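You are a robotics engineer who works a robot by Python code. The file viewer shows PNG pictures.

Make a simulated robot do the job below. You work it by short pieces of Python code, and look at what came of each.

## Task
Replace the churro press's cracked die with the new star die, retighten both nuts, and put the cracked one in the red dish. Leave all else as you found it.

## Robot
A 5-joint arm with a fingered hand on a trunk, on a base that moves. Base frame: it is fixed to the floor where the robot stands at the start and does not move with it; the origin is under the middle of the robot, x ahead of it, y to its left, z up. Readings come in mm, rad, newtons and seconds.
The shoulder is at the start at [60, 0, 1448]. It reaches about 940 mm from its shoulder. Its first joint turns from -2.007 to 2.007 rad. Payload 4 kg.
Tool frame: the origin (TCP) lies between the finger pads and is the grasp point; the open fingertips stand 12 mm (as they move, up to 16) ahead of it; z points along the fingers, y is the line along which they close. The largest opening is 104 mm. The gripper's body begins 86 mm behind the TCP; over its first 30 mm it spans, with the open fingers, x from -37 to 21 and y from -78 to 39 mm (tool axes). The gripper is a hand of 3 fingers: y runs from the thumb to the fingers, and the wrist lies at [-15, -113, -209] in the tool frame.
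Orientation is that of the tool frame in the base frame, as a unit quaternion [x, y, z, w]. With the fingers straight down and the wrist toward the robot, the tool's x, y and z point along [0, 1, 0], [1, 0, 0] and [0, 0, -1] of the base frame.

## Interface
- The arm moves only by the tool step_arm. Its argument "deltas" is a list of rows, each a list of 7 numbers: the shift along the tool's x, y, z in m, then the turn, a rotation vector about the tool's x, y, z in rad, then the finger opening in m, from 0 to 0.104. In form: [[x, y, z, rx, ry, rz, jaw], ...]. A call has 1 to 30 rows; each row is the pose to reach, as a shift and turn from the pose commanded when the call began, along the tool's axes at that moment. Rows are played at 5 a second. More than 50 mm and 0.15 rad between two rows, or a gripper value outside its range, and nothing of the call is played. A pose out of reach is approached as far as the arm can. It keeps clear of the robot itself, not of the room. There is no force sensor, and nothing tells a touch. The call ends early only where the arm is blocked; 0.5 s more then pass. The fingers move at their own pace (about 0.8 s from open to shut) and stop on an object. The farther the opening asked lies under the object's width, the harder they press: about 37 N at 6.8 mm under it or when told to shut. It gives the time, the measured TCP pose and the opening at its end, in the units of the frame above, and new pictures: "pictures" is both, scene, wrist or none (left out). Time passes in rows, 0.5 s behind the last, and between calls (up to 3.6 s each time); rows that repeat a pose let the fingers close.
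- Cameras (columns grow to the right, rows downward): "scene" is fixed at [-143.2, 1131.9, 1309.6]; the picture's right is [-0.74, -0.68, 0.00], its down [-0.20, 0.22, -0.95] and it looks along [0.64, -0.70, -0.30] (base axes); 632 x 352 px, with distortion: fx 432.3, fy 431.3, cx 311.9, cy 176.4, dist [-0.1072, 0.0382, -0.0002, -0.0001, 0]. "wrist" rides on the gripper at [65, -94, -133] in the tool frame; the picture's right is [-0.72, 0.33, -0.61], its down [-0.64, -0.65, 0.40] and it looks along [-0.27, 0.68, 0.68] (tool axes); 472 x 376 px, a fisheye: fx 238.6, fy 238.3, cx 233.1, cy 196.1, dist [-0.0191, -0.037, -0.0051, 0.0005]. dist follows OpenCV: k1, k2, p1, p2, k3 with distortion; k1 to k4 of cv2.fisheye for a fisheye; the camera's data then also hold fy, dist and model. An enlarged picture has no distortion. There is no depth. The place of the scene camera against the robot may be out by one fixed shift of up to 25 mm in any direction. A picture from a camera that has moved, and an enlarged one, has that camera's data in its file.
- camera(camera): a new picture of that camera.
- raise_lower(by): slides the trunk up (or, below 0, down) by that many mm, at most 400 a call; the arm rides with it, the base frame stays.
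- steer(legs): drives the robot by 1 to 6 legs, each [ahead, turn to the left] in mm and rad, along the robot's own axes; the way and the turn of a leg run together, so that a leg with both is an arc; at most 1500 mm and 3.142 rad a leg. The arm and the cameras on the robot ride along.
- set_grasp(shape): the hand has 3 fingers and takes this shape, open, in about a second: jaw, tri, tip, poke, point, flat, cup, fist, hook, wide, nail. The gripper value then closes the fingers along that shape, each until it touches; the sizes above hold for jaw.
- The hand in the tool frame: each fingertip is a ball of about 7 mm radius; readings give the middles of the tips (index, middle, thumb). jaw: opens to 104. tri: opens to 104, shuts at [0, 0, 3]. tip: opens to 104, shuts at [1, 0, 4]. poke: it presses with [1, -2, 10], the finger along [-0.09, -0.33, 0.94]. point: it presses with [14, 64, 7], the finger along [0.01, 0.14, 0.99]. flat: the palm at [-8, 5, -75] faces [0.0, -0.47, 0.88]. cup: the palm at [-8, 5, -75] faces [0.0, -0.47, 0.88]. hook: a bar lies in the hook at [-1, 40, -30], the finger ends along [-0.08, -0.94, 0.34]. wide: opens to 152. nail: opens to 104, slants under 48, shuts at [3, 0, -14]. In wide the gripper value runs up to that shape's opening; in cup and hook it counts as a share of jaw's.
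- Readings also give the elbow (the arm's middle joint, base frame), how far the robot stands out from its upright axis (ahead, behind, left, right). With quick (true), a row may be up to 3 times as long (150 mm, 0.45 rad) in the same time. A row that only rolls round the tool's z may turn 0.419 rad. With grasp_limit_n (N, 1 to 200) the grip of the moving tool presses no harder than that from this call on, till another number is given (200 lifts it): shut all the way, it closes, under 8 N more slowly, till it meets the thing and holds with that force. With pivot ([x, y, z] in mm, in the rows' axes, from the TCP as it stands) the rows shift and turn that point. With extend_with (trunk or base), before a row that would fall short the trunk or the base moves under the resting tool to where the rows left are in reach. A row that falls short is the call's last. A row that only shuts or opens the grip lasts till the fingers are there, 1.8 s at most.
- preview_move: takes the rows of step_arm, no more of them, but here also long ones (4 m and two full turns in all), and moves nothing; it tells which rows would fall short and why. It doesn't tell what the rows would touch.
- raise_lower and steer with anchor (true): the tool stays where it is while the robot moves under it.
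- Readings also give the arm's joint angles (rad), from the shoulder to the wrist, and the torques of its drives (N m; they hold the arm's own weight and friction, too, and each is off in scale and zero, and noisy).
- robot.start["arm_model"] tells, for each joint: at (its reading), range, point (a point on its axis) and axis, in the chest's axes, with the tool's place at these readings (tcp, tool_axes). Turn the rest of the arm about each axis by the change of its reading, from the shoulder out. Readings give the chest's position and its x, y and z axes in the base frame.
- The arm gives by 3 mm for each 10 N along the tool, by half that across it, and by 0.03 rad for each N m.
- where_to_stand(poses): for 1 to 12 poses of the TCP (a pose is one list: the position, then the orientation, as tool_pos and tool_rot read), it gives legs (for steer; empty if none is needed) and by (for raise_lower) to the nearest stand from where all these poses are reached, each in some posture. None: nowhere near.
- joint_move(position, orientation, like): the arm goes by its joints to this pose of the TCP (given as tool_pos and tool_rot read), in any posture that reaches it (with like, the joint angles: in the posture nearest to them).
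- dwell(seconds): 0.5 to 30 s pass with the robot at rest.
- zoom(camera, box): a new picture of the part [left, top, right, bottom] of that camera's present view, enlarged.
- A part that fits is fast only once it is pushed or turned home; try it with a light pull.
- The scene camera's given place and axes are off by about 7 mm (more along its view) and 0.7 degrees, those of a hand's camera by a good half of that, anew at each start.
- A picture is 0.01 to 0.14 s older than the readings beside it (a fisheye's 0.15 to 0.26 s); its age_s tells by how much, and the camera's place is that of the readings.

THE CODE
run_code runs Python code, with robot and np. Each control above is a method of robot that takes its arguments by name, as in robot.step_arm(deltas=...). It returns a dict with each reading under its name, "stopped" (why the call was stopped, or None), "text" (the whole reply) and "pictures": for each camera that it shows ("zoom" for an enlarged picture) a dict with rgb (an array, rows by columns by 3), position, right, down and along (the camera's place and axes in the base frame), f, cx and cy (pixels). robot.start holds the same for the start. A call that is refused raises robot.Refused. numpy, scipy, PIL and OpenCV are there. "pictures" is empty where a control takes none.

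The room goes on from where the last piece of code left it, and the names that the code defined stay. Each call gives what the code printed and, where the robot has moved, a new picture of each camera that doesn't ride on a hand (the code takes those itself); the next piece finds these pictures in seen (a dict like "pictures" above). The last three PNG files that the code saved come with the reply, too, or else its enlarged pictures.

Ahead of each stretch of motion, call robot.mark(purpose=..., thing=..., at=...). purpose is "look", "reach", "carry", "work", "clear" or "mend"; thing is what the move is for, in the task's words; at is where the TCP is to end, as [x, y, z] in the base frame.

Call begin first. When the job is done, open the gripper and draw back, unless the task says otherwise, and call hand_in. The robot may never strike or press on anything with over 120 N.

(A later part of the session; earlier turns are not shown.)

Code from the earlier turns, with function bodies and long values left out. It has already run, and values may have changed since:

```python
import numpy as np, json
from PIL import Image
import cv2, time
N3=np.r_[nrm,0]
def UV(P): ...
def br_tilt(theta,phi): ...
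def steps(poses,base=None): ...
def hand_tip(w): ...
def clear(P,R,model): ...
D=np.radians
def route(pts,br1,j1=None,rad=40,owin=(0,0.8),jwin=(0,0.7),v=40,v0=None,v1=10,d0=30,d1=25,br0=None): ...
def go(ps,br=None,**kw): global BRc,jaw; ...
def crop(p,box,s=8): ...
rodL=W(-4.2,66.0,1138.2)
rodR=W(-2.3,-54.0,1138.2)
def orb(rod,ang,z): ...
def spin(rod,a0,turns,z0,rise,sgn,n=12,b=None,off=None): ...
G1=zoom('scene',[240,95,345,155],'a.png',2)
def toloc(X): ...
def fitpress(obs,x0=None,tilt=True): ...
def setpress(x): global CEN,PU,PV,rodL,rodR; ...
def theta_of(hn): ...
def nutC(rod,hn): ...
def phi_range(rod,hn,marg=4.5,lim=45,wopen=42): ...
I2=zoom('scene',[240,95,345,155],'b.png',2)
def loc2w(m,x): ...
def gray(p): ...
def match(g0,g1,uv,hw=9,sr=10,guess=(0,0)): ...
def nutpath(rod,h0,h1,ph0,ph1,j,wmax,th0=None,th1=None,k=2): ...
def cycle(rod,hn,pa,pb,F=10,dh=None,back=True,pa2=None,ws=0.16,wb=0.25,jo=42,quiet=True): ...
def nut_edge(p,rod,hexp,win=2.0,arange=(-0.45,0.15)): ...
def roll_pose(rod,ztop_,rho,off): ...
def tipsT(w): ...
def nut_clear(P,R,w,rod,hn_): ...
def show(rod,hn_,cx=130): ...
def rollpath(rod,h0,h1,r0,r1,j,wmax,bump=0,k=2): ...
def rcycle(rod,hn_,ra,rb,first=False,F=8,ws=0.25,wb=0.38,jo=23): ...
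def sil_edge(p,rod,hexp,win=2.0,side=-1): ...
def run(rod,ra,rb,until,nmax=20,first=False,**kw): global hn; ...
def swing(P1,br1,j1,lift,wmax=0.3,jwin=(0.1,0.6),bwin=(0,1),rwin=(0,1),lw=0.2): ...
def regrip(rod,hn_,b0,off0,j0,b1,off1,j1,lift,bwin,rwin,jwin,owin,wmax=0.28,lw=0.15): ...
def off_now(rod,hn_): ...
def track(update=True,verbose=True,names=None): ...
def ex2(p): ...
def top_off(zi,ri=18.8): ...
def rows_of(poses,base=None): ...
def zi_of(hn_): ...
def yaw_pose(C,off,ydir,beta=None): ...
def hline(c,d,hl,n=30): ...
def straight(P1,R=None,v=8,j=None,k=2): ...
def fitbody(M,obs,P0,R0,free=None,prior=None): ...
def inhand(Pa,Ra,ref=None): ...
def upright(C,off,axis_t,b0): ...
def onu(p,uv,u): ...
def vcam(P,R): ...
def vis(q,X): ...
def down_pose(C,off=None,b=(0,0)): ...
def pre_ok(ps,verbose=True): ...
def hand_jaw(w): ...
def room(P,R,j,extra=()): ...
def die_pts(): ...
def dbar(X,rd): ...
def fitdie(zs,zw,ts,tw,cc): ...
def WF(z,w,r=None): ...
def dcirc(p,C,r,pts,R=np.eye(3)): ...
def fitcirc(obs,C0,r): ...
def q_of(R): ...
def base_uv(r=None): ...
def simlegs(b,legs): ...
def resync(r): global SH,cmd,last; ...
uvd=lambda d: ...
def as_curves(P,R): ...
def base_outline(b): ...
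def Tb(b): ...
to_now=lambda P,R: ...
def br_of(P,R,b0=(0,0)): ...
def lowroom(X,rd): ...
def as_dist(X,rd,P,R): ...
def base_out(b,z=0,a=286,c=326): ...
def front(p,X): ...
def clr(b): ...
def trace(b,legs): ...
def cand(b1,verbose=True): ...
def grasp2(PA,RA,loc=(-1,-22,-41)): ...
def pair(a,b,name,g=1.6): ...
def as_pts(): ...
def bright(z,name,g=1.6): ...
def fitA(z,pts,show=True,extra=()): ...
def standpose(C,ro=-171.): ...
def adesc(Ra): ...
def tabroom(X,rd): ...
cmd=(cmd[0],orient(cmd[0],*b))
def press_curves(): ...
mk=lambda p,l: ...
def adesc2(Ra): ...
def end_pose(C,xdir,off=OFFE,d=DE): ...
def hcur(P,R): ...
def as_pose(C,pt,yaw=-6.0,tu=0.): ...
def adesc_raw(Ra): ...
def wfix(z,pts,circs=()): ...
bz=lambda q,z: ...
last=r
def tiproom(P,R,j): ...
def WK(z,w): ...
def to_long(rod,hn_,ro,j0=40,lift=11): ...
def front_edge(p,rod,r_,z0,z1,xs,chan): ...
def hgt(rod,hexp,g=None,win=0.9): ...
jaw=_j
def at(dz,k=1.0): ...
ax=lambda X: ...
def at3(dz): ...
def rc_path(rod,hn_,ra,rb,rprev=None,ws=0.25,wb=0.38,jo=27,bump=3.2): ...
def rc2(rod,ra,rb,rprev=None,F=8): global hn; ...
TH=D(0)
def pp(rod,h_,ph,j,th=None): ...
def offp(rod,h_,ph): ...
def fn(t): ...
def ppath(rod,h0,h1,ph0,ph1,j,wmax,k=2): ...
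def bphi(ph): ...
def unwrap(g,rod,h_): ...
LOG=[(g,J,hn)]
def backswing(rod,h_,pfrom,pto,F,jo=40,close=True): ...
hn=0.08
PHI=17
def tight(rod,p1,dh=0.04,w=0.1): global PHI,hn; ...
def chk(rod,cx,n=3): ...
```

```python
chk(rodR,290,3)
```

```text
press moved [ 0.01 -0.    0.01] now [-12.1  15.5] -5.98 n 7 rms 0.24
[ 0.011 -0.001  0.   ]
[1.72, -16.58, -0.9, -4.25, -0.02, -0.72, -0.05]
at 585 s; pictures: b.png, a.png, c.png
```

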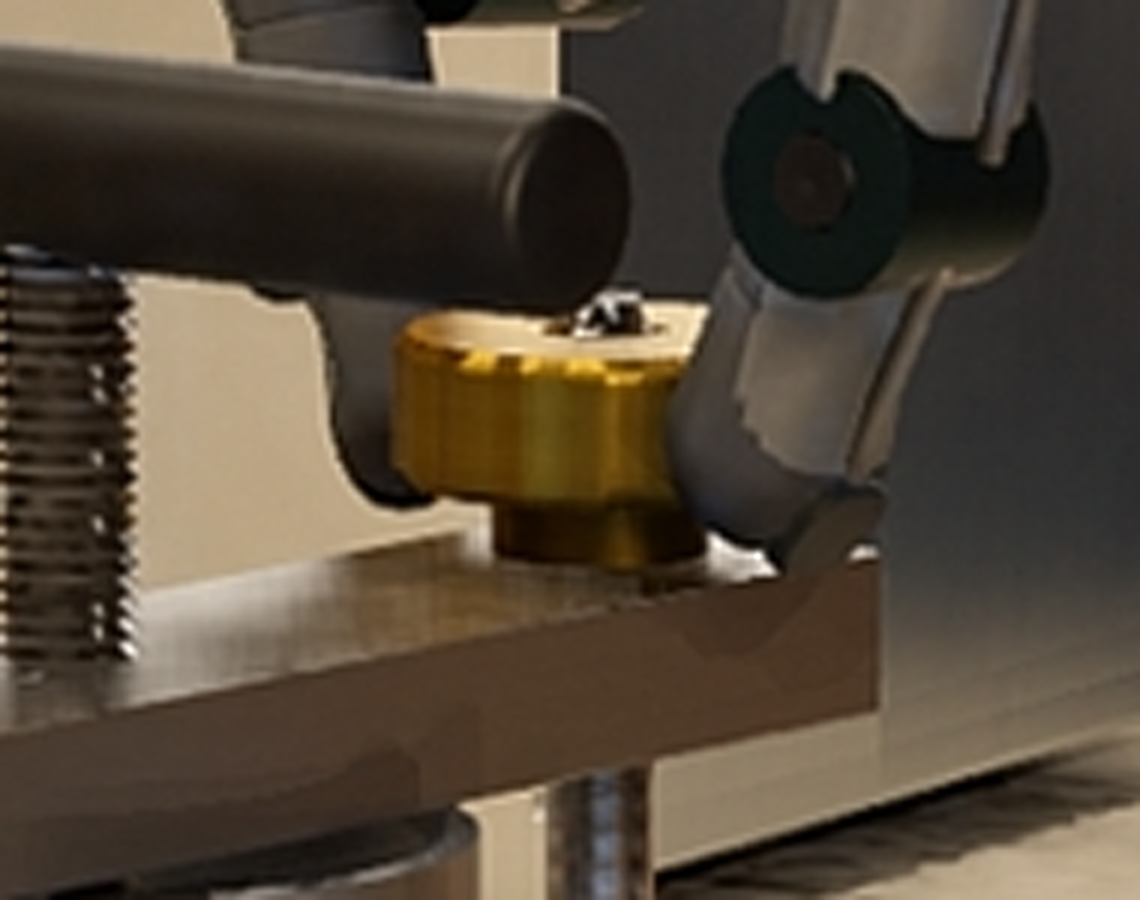

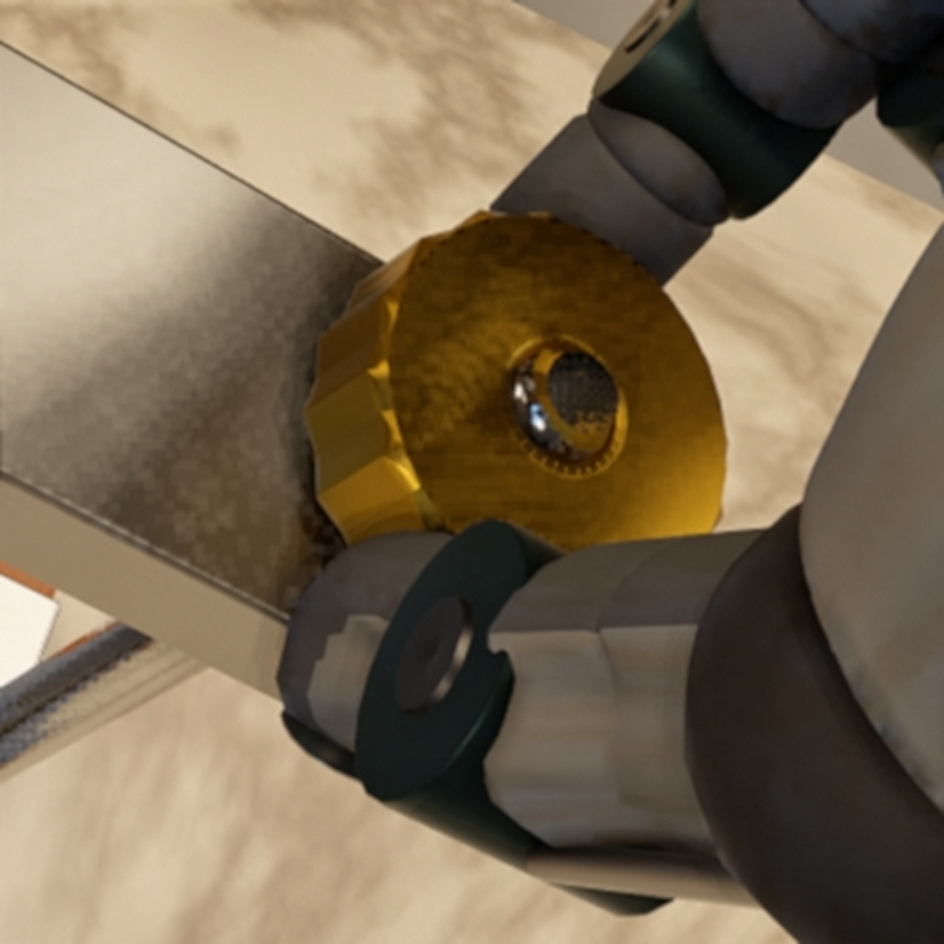

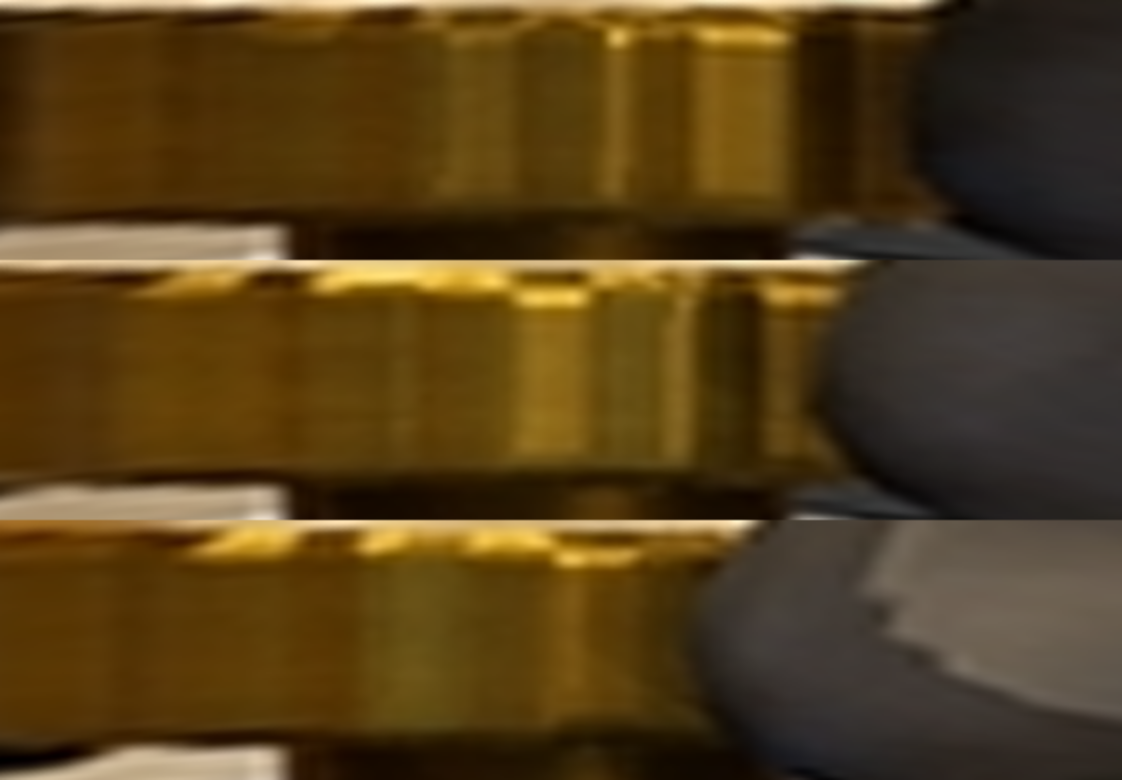

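```python
r=tight(rodR,-20)
```

```text
t 586.3 uvz [ -17.3  -45.1 1130.9] err uvz [ 0.4  1.  -2.3] [-0.002 -0.001  0.004] w 22.1 tq [  2.04 -16.28  -3.26  -0.73  -0.07] tips [[0.2, 17.9, 3.4], [-9.2, -1.9, -59.2], [1.6, -18.6, 3.0]]
at 586 s; pictures: scene
```

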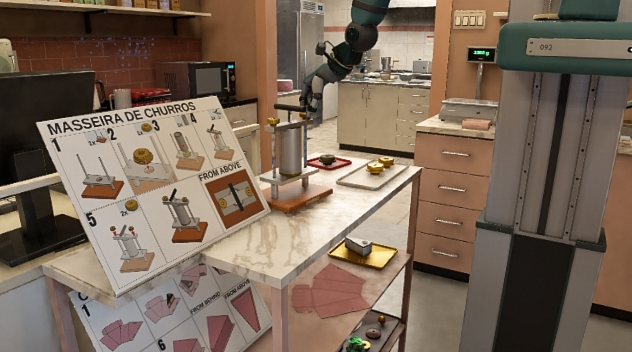

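```python
chk(rodR,290,3)
```

```text
press moved [ 0.01 -0.01 -0.01] now [-12.1  15.5] -6.0 n 7 rms 0.25
[ 0.011 -0.004 -0.   ]
[2.04, -16.28, -0.82, -3.26, -0.01, -0.73, -0.07]
at 586 s; pictures: b.png, a.png, c.png
```

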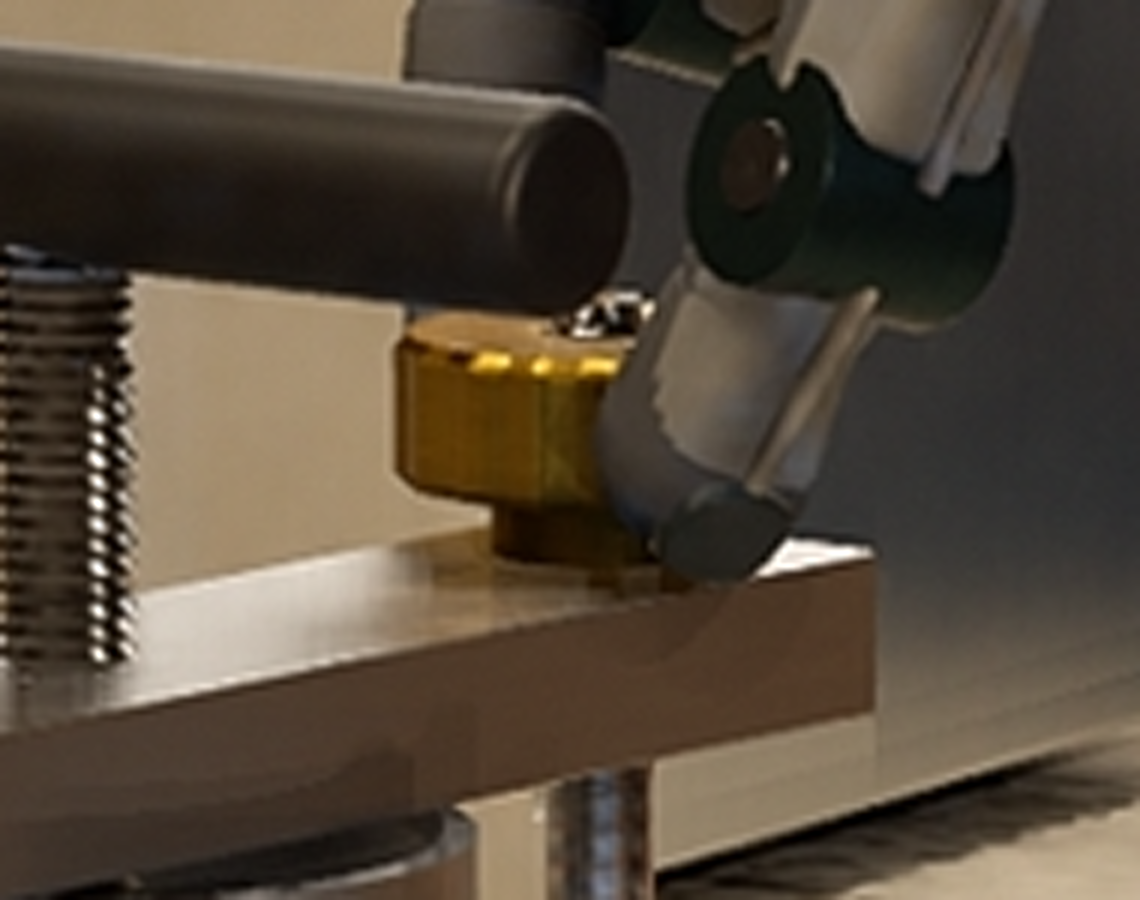

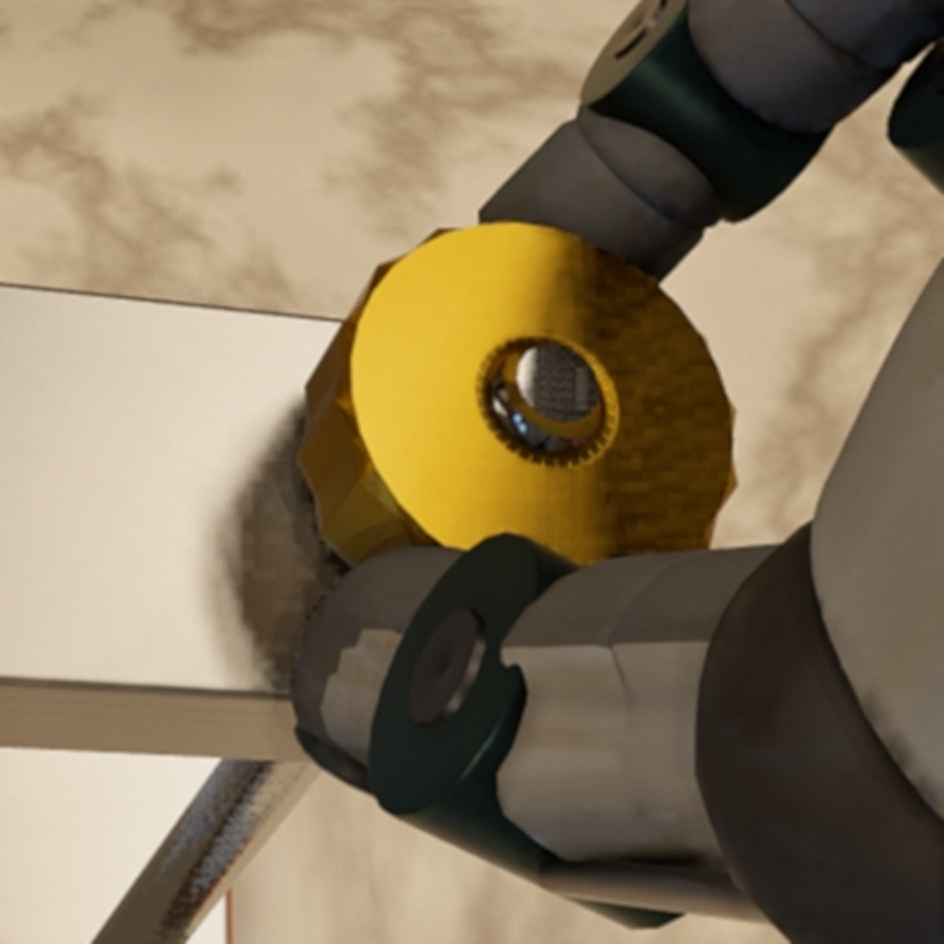

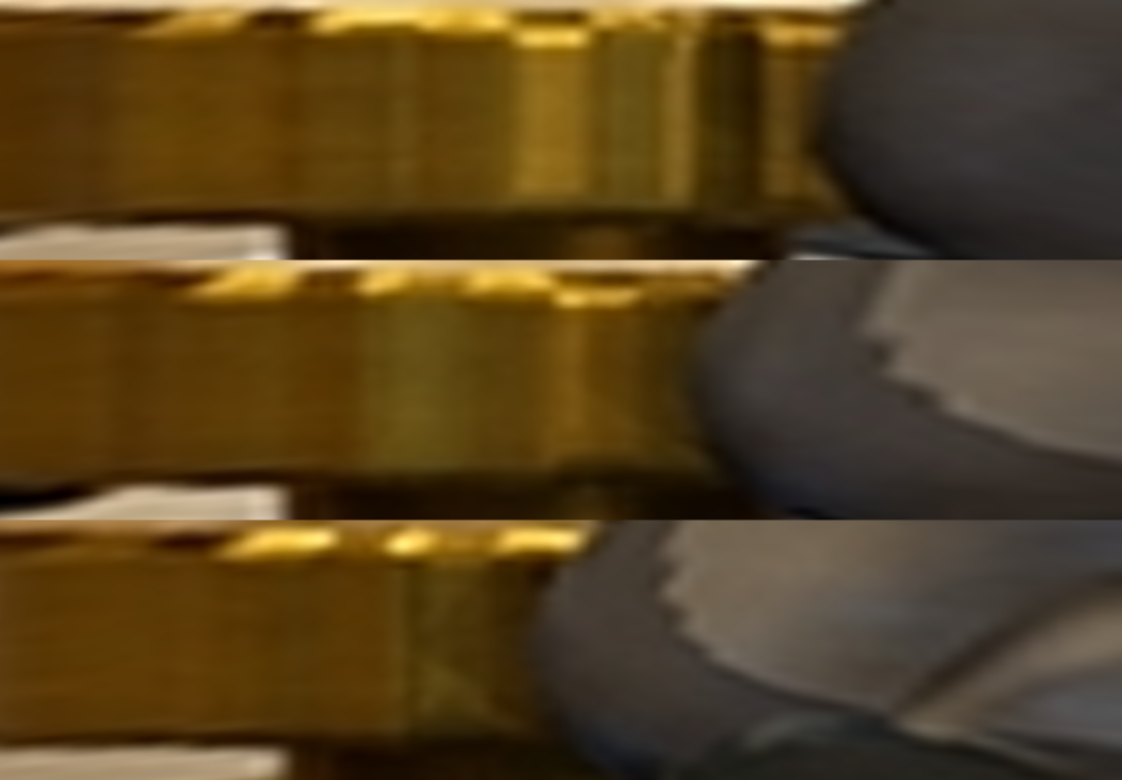

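```python
r=tight(rodR,-35)
```

```text
t 587.6 uvz [ -18.4  -45.8 1132. ] err uvz [ 0.3  1.  -0.6] [-0.001  0.004  0.002] w 22.4 tq [  1.82 -15.64  -2.21  -0.56  -0.07] tips [[1.2, 18.3, 5.0], [-9.2, -1.9, -59.2], [1.6, -18.6, 3.0]]
at 588 s; pictures: scene
```

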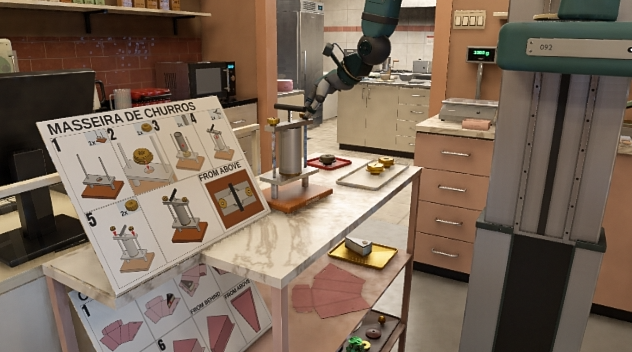

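```python
chk(rodR,290,3)
```

```text
press moved [ 0.02 -0.07 -0.01] now [-12.1  15.4] -6.0 n 7 rms 0.18
[ 0.032 -0.069 -0.   ]
[1.82, -15.64, -0.98, -2.21, -0.05, -0.56, -0.07]
at 588 s; pictures: b.png, a.png, c.png
```

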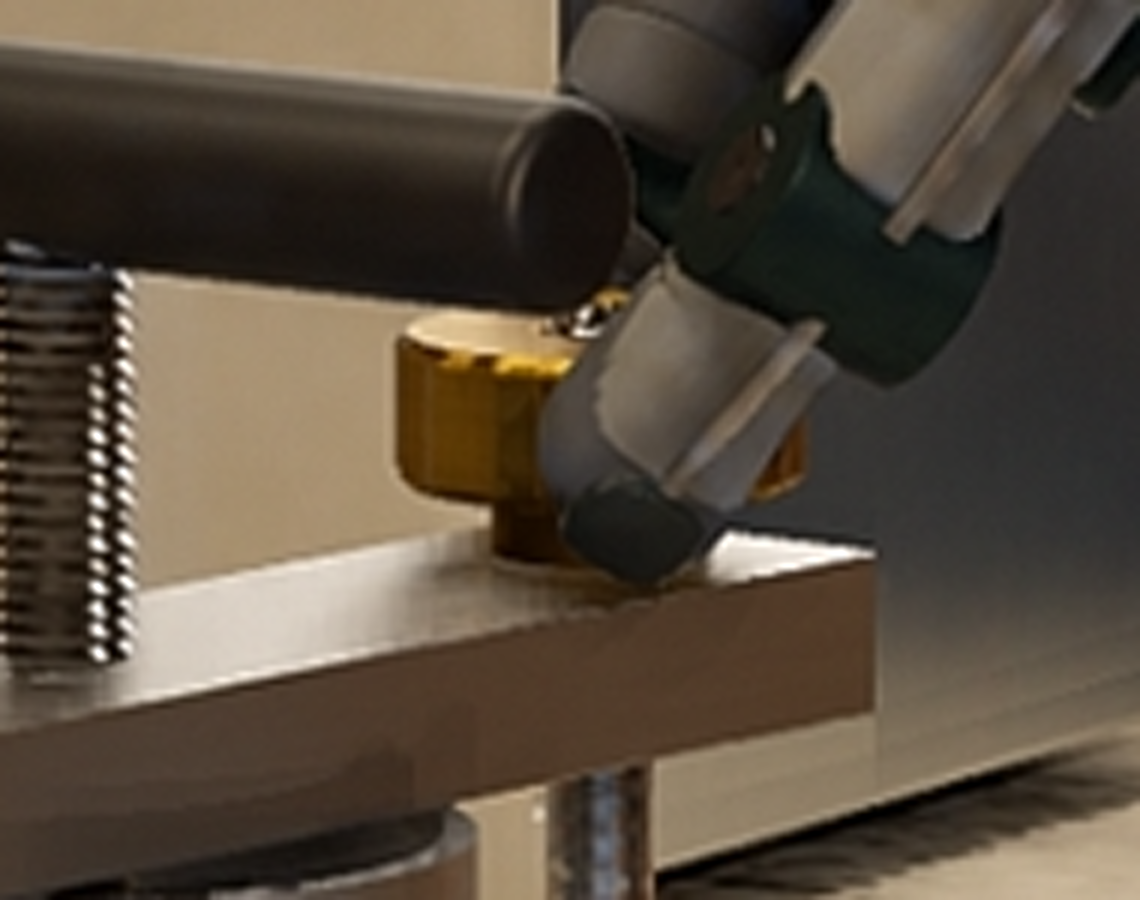

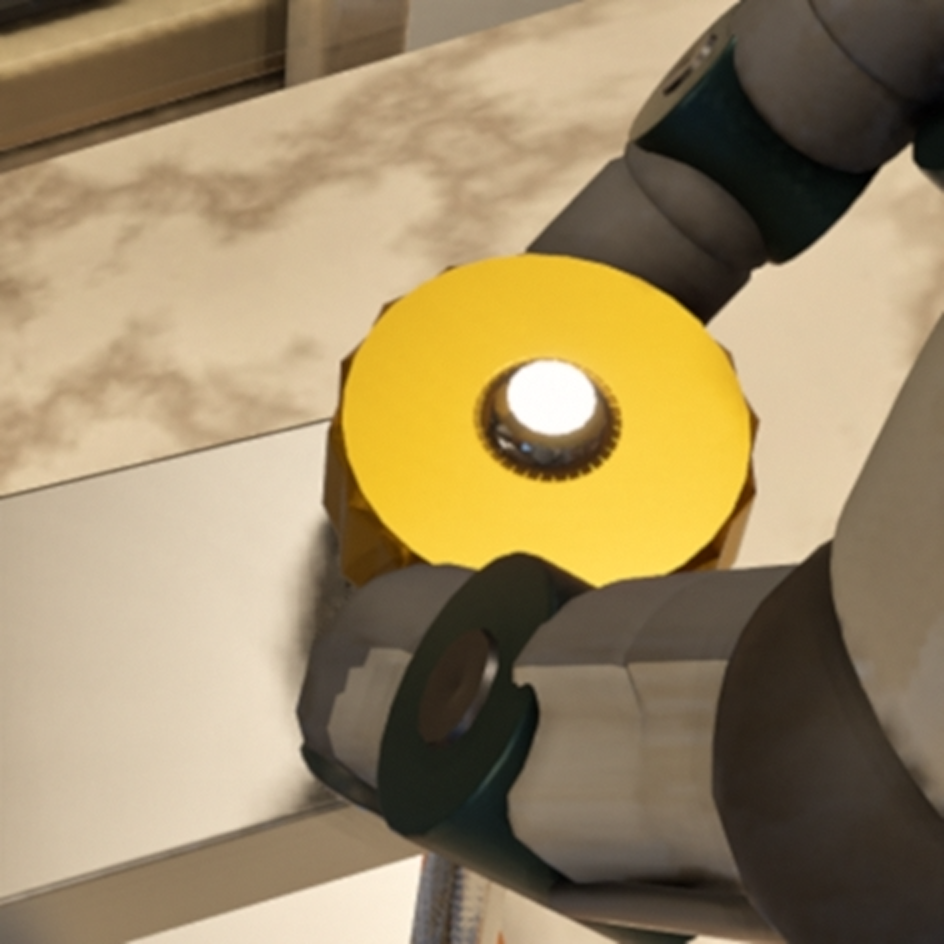

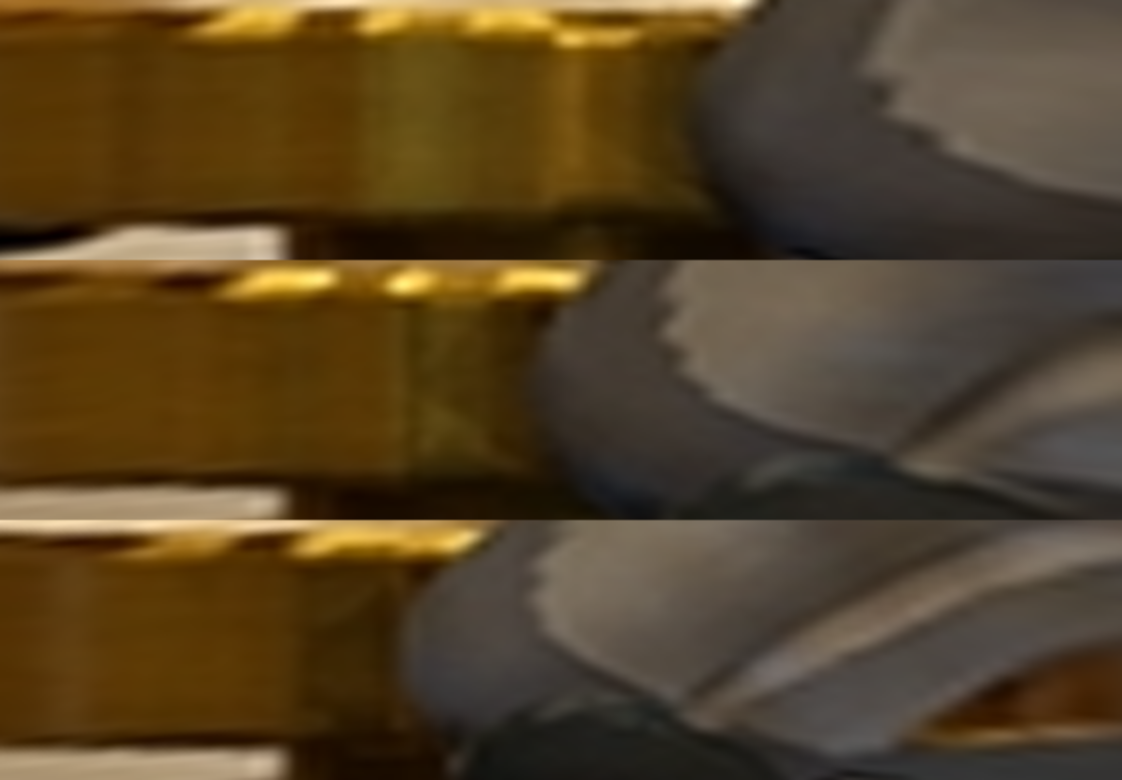

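```python
def vprof(g,x0,x1,y0,y1):
    im=g['rgb'].astype(np.float32);l=np.log(im[...,0]+im[...,1]+10)
    p=l[y0:y1,x0:x1].mean(1);yy=np.arange(0,y1-y0-1,0.02)
    from scipy.interpolate import CubicSpline
    return yy+y0,CubicSpline(np.arange(y1-y0),p)(yy,1)
def edge(g,x0,x1,y0,y1,sg):
    yy,d=vprof(g,x0,x1,y0,y1);d=np.maximum(sg*d,0);i=np.argmax(d);m=(np.abs(yy-yy[i])<1.5);return round(float((yy[m]*d[m]).sum()/d[m].sum()),2)
for nm,x,dx in [('G1',G1,1.6),('L0',LOG[0][0],0),('L2',LOG[2][0],0),('L4',LOG[4][0],0),('L5',LOG[5][0],0),('L6',LOG[6][0],0),('L7',LOG[7][0],0),('L8',LOG[8][0],0)]:
    o=int(round(dx))
    print(nm,'top back edge',edge(x,402+o,410+o,95,104,1),'top front',edge(x,392+o,408+o,105,114,-1),'bar R front top',edge(x,428+o,433+o,140,148,-1),'bar R bottom',edge(x,420+o,432+o,166,176,1),'bar L top',edge(x,156,162,174,184,1),'bar L bot',edge(x,160,175,205,216,1))
a=cv2.resize(G1['rgb'],None,fx=2,fy=2,interpolation=cv2.INTER_CUBIC);b_=cv2.resize(LOG[8][0]['rgb'],None,fx=2,fy=2,interpolation=cv2.INTER_CUBIC)
Image.fromarray(np.vstack([a[:520],b_[:520]])).save('b.png')
print(I2['rgb'].shape);Image.fromarray(cv2.resize(I2['rgb'],None,fx=2,fy=2,interpolation=cv2.INTER_CUBIC)).save('a.png')
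```

```text
G1 top back edge 100.37 top front 108.99 bar R front top 142.39 bar R bottom 169.61 bar L top 178.01 bar L bot 213.07
L0 top back edge 98.76 top front 107.94 bar R front top 142.95 bar R bottom 170.16 bar L top 178.67 bar L bot 209.23
L2 top back edge 99.28 top front 108.37 bar R front top 142.89 bar R bottom 170.19 bar L top 178.65 bar L bot 209.07
L4 top back edge 99.85 top front 108.96 bar R front top 142.92 bar R bottom 170.17 bar L top 178.66 bar L bot 209.2
L5 top back edge 99.94 top front 108.99 bar R front top 143.36 bar R bottom 170.2 bar L top 178.67 bar L bot 209.07
L6 top back edge 99.9 top front 109.35 bar R front top 143.01 bar R bottom 170.32 bar L top 178.66 bar L bot 214.02
L7 top back edge 95.45 top front 107.53 bar R front top 143.03 bar R bottom 170.2 bar L top 178.8 bar L bot 209.32
L8 top back edge 96.83 top front 109.27 bar R front top 143.04 bar R bottom 170.28 bar L top 178.18 bar L bot 213.68
(351, 632, 3)
at 588 s; pictures: b.png, a.png
```

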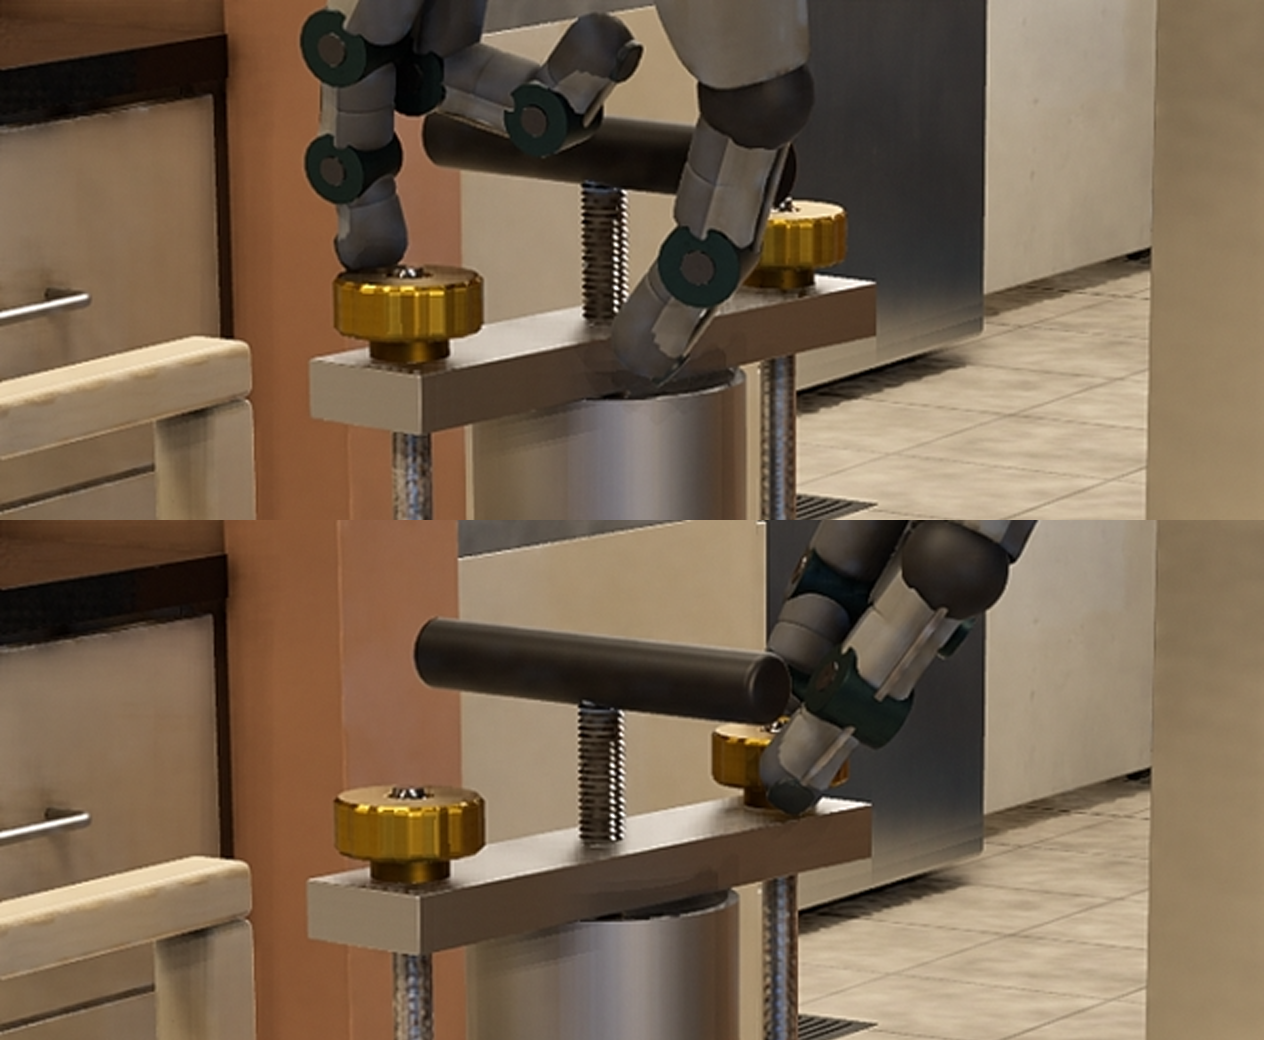

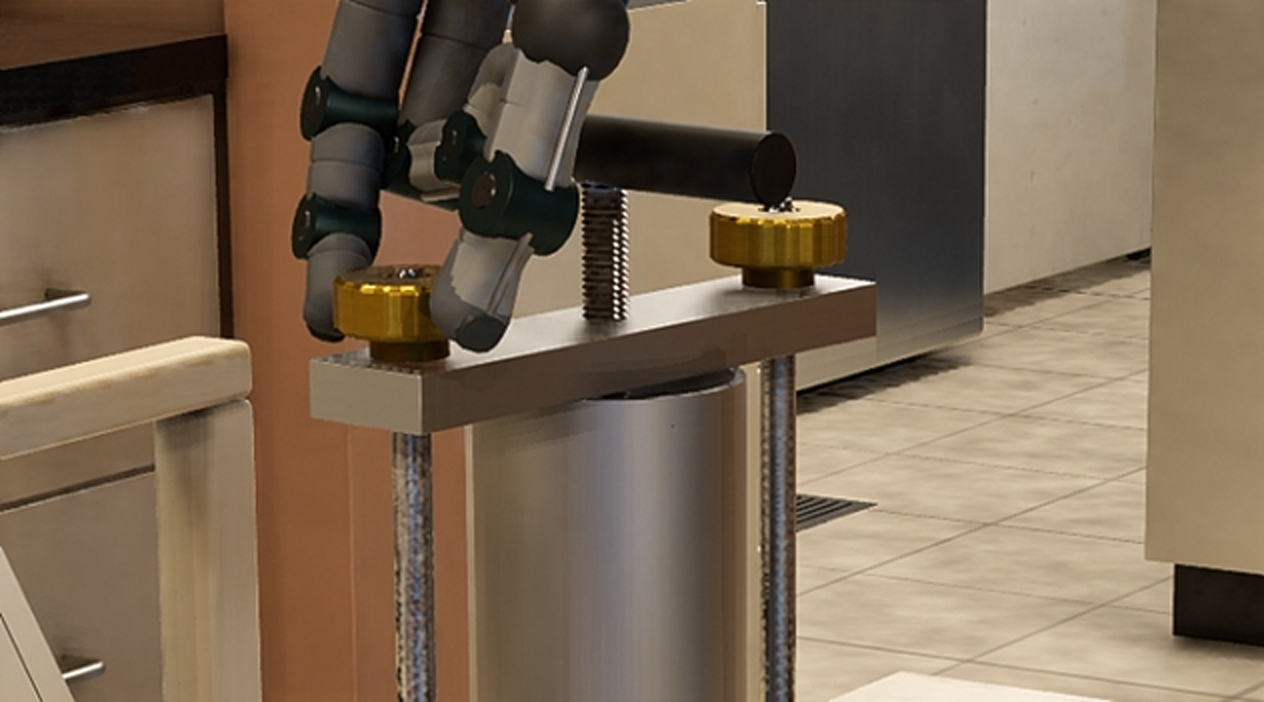

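```python
gN=LOG[8][0]
for nm,x in [('G1',G1),('I2',I2),('L4',LOG[4][0]),('L8',gN)]:
    print(nm,'L top back',edge(x,216,224,128,138,-1),edge(x,216,224,128,138,1),'L bottom right',edge(x,228,236,163,175,1),'L bottom left',edge(x,172,180,163,176,1),'front',hgt(rodL,0.2,x,0.6))
Image.fromarray(np.hstack([crop(x,(150,120,260,200),8) for x in (G1,gN)])).save('b.png')
for ph in (45,40,30,0,-15,-22,-25):
    P,R,_=pp(rodL,0.4,ph,0);print(ph,np.degrees(br_tilt(TH,D(ph))[2]).round(1),clear(P,R,hand_tip(40)),clear(P,R,hand_tip(24)))
```

```text
G1 L top back 132.26 136.45 L bottom right 168.01 L bottom left 174.55 front 0.76
I2 L top back 132.15 134.22 L bottom right 173.55 L bottom left 168.53 front 0.78
L4 L top back 132.29 134.14 L bottom right 168.21 L bottom left 174.69 front 0.58
L8 L top back 132.24 133.94 L bottom right 168.21 L bottom left 174.59 front 0.62
45 43.2 [ 2.9 20.5 27.6 65. ] [ 2.7 27.3 33.  71.7]
40 40.5 [ 3.  21.  29.1 64.6] [ 2.7 27.6 34.  71.5]
30 33.6 [ 3.6 22.5 32.2 63.8] [ 2.6 28.5 36.  70.9]
0 -0.0 [ 7.9 34.1 37.6 63. ] [ 3.8 34.1 37.6 69.3]
-15 -19.0 [ 8.  17.5 28.  73.4] [ 3.9 17.5 28.  77.2]
-22 -26.4 [ 7.5  8.9 21.9 76.7] [ 3.8  8.9 21.9 79.5]
-25 -29.3 [ 7.2  5.9 18.2 78. ] [ 3.7  5.9 18.2 80.4]
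at 588 s; pictures: b.png
```

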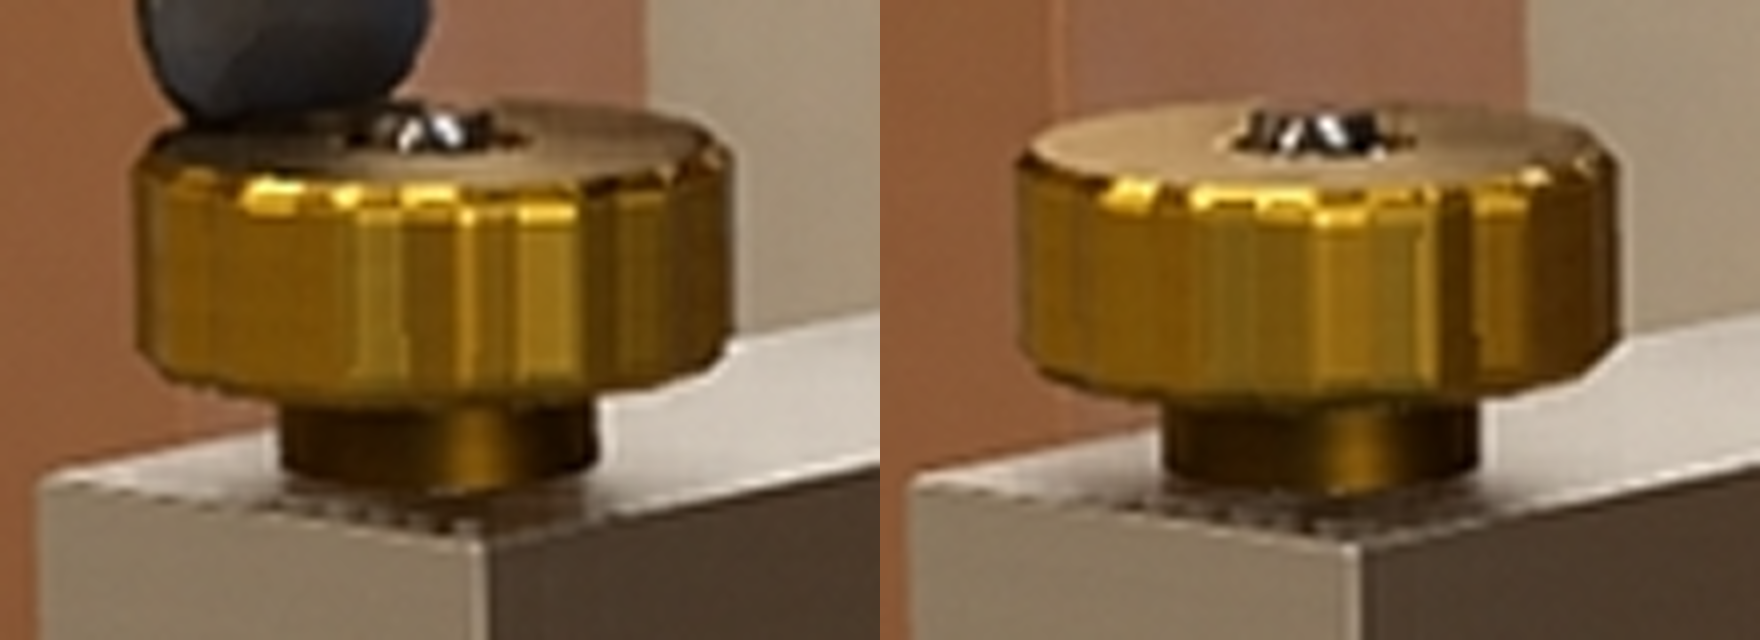

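```python
HN_R=hn
def hop(rodA,hA,rodB,hB,phB,up=56,side=0):
    P0=cmd[0];P1,R1,_=pp(rodB,hB,phB,40);b1_=bphi(phB)
    j0=jaw
    globals()['jaw']=40
    ps=route([P0+[0,0,up]-N3*side,P1+[0,0,up]-N3*side,P1],b1_,40,rad=34,owin=(0.15,0.8),v=32,v0=10,v1=7,d0=8,d1=10)
    globals()['jaw']=j0
    return ps,b1_
ps,b1_=hop(rodR,0,rodL,0.52,42)
print(len(ps),steps(ps,cmd).max(0))
for P,R,j in ps: print(UV(P).round(1),nut_clear(P,R,j,rodR,0),nut_clear(P,R,j,rodL,0.5),clear(P,R,hand_tip(j)))
print(pre_ok(ps))
```

```text
24 [20.621  0.126]
[ -18.8  -46.8 1137.5] 3.8 82.5 [  8.7  27.6  35.  179.6]
[ -18.8  -46.8 1148.6] 7.9 83.1 [ 19.5  28.5  35.  182.4]
[ -18.7  -45.5 1166.3] 23.2 84.6 [ 37.   27.4  35.9 186.3]
[ -17.8  -37.  1181.4] 37.7 83.8 [ 50.5  25.5  36.8 185.8]
[ -17.   -28.7 1186.2] 43.4 81.0 [ 53.7  22.8  36.1 183.1]
[ -16.3  -21.2 1188.1] 46.2 78.1 [ 54.2  19.8  34.6 175.8]
[ -15.7  -14.4 1188.7] 47.9 75.2 [ 53.6  17.   32.8 167.7]
[ -15.1   -8.1 1188.8] 49.2 72.3 [ 52.8  14.6  31.3 160. ]
[ -14.5   -2.1 1188.8] 50.4 69.8 [ 52.1  12.7  30.  152.7]
[ -13.9    3.6 1188.8] 51.6 67.5 [ 51.7  11.3  29.  145.2]
[ -13.4    9.3 1188.8] 53.0 65.4 [ 51.4  10.2  28.1 137.3]
[ -12.8   15.  1188.8] 54.5 63.4 [ 51.3   9.6  27.3 130.1]
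[ -12.3   20.7 1188.8] 56.1 58.9 [ 51.5   9.3  26.7 123.5]
[ -11.7   26.6 1188.9] 57.6 54.6 [ 52.    9.4  26.2 117.5]
[ -11.1   32.8 1188.9] 59.6 50.8 [ 52.7  10.   26.1 112.3]
[ -10.5   39.3 1188.9] 62.4 47.6 [ 53.8  11.4  26.5 107.7]
[  -9.8   46.6 1188.8] 66.1 45.2 [ 55.1  13.8  27.  103.8]
[  -9.    55.1 1187.8] 70.7 42.6 [55.8 16.8 27.9 99.1]
[  -7.9   66.3 1183.1] 76.4 36.9 [52.7 20.3 29.1 91.4]
[  -6.9   76.9 1165.5] 78.8 21.3 [35.6 22.6 28.4 79.1]
[  -6.8   77.9 1151.7] 77.2 9.6 [21.8 22.7 28.5 72.7]
[  -6.8   77.9 1143.2] 76.9 4.6 [13.3 20.7 28.5 69.1]
[  -6.8   77.9 1136.4] 76.9 3.8 [ 6.5 20.6 28.5 66.2]
[  -6.8   77.9 1133. ] 76.9 3.8 [ 3.1 20.8 28.5 64.8]
True
at 588 s; pictures: scene
```

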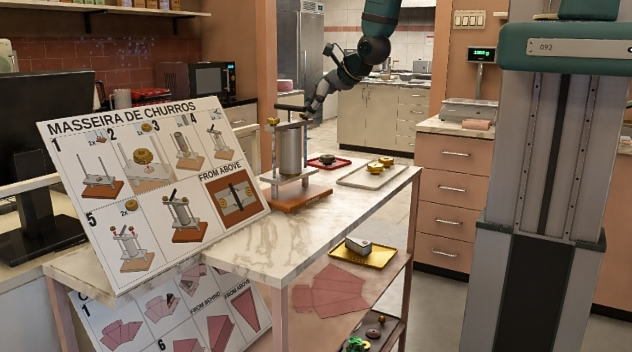

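```python
ps,b1_=hop(rodR,0,rodL,0.52,42,up=60)
robot.mark(purpose='reach',thing='left nut',at=ps[-1][0].round(1).tolist())
hn=0.52
r=go([(cmd[0],cmd[1],40)]+ps+[pp(rodL,hn,42,20)],b1_,grasp_limit_n=20)
```

```text
t 595.3 uvz [  -5.8   77.4 1132.3] err uvz [ 1.  -0.5 -0.7] [0.001 0.    0.001] w 23.5 tq [ -0.03 -16.86  -3.62  -1.42  -0.06] tips [[0.6, 18.4, 4.3], [-8.2, -3.8, -54.4], [-0.1, -19.3, 3.2]]
at 595 s; pictures: scene
```

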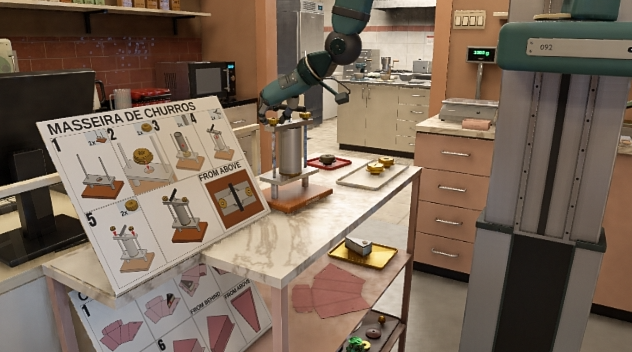

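```python
LOGR=list(LOG);LOG=[]
chk(rodL,130,1)
g=LOG[-1][0]
print('R top back',edge(g,402,410,95,104,1),'R top front',edge(g,392,408,105,114,-1),'bar R bottom',edge(g,420,432,166,176,1),'bar L top',edge(g,156,162,174,184,1))
Image.fromarray(np.vstack([crop(g,(130,60,470,230),3),cv2.resize(np.vstack([unwrap(x,rodR,0.3) for x in (G1,I2,g)]),(1020,709))])).save('c.png')
```

```text
press moved [ 0.06 -0.16  0.01] now [-12.1  15.3] -5.98 n 7 rms 0.11
[ 0.096 -0.141  0.   ]
[-0.03, -16.86, -0.79, -3.62, -0.02, -1.42, -0.06]
R top back 100.39 R top front 109.44 bar R bottom 170.32 bar L top 176.77
at 595 s; pictures: b.png, a.png, c.png
```

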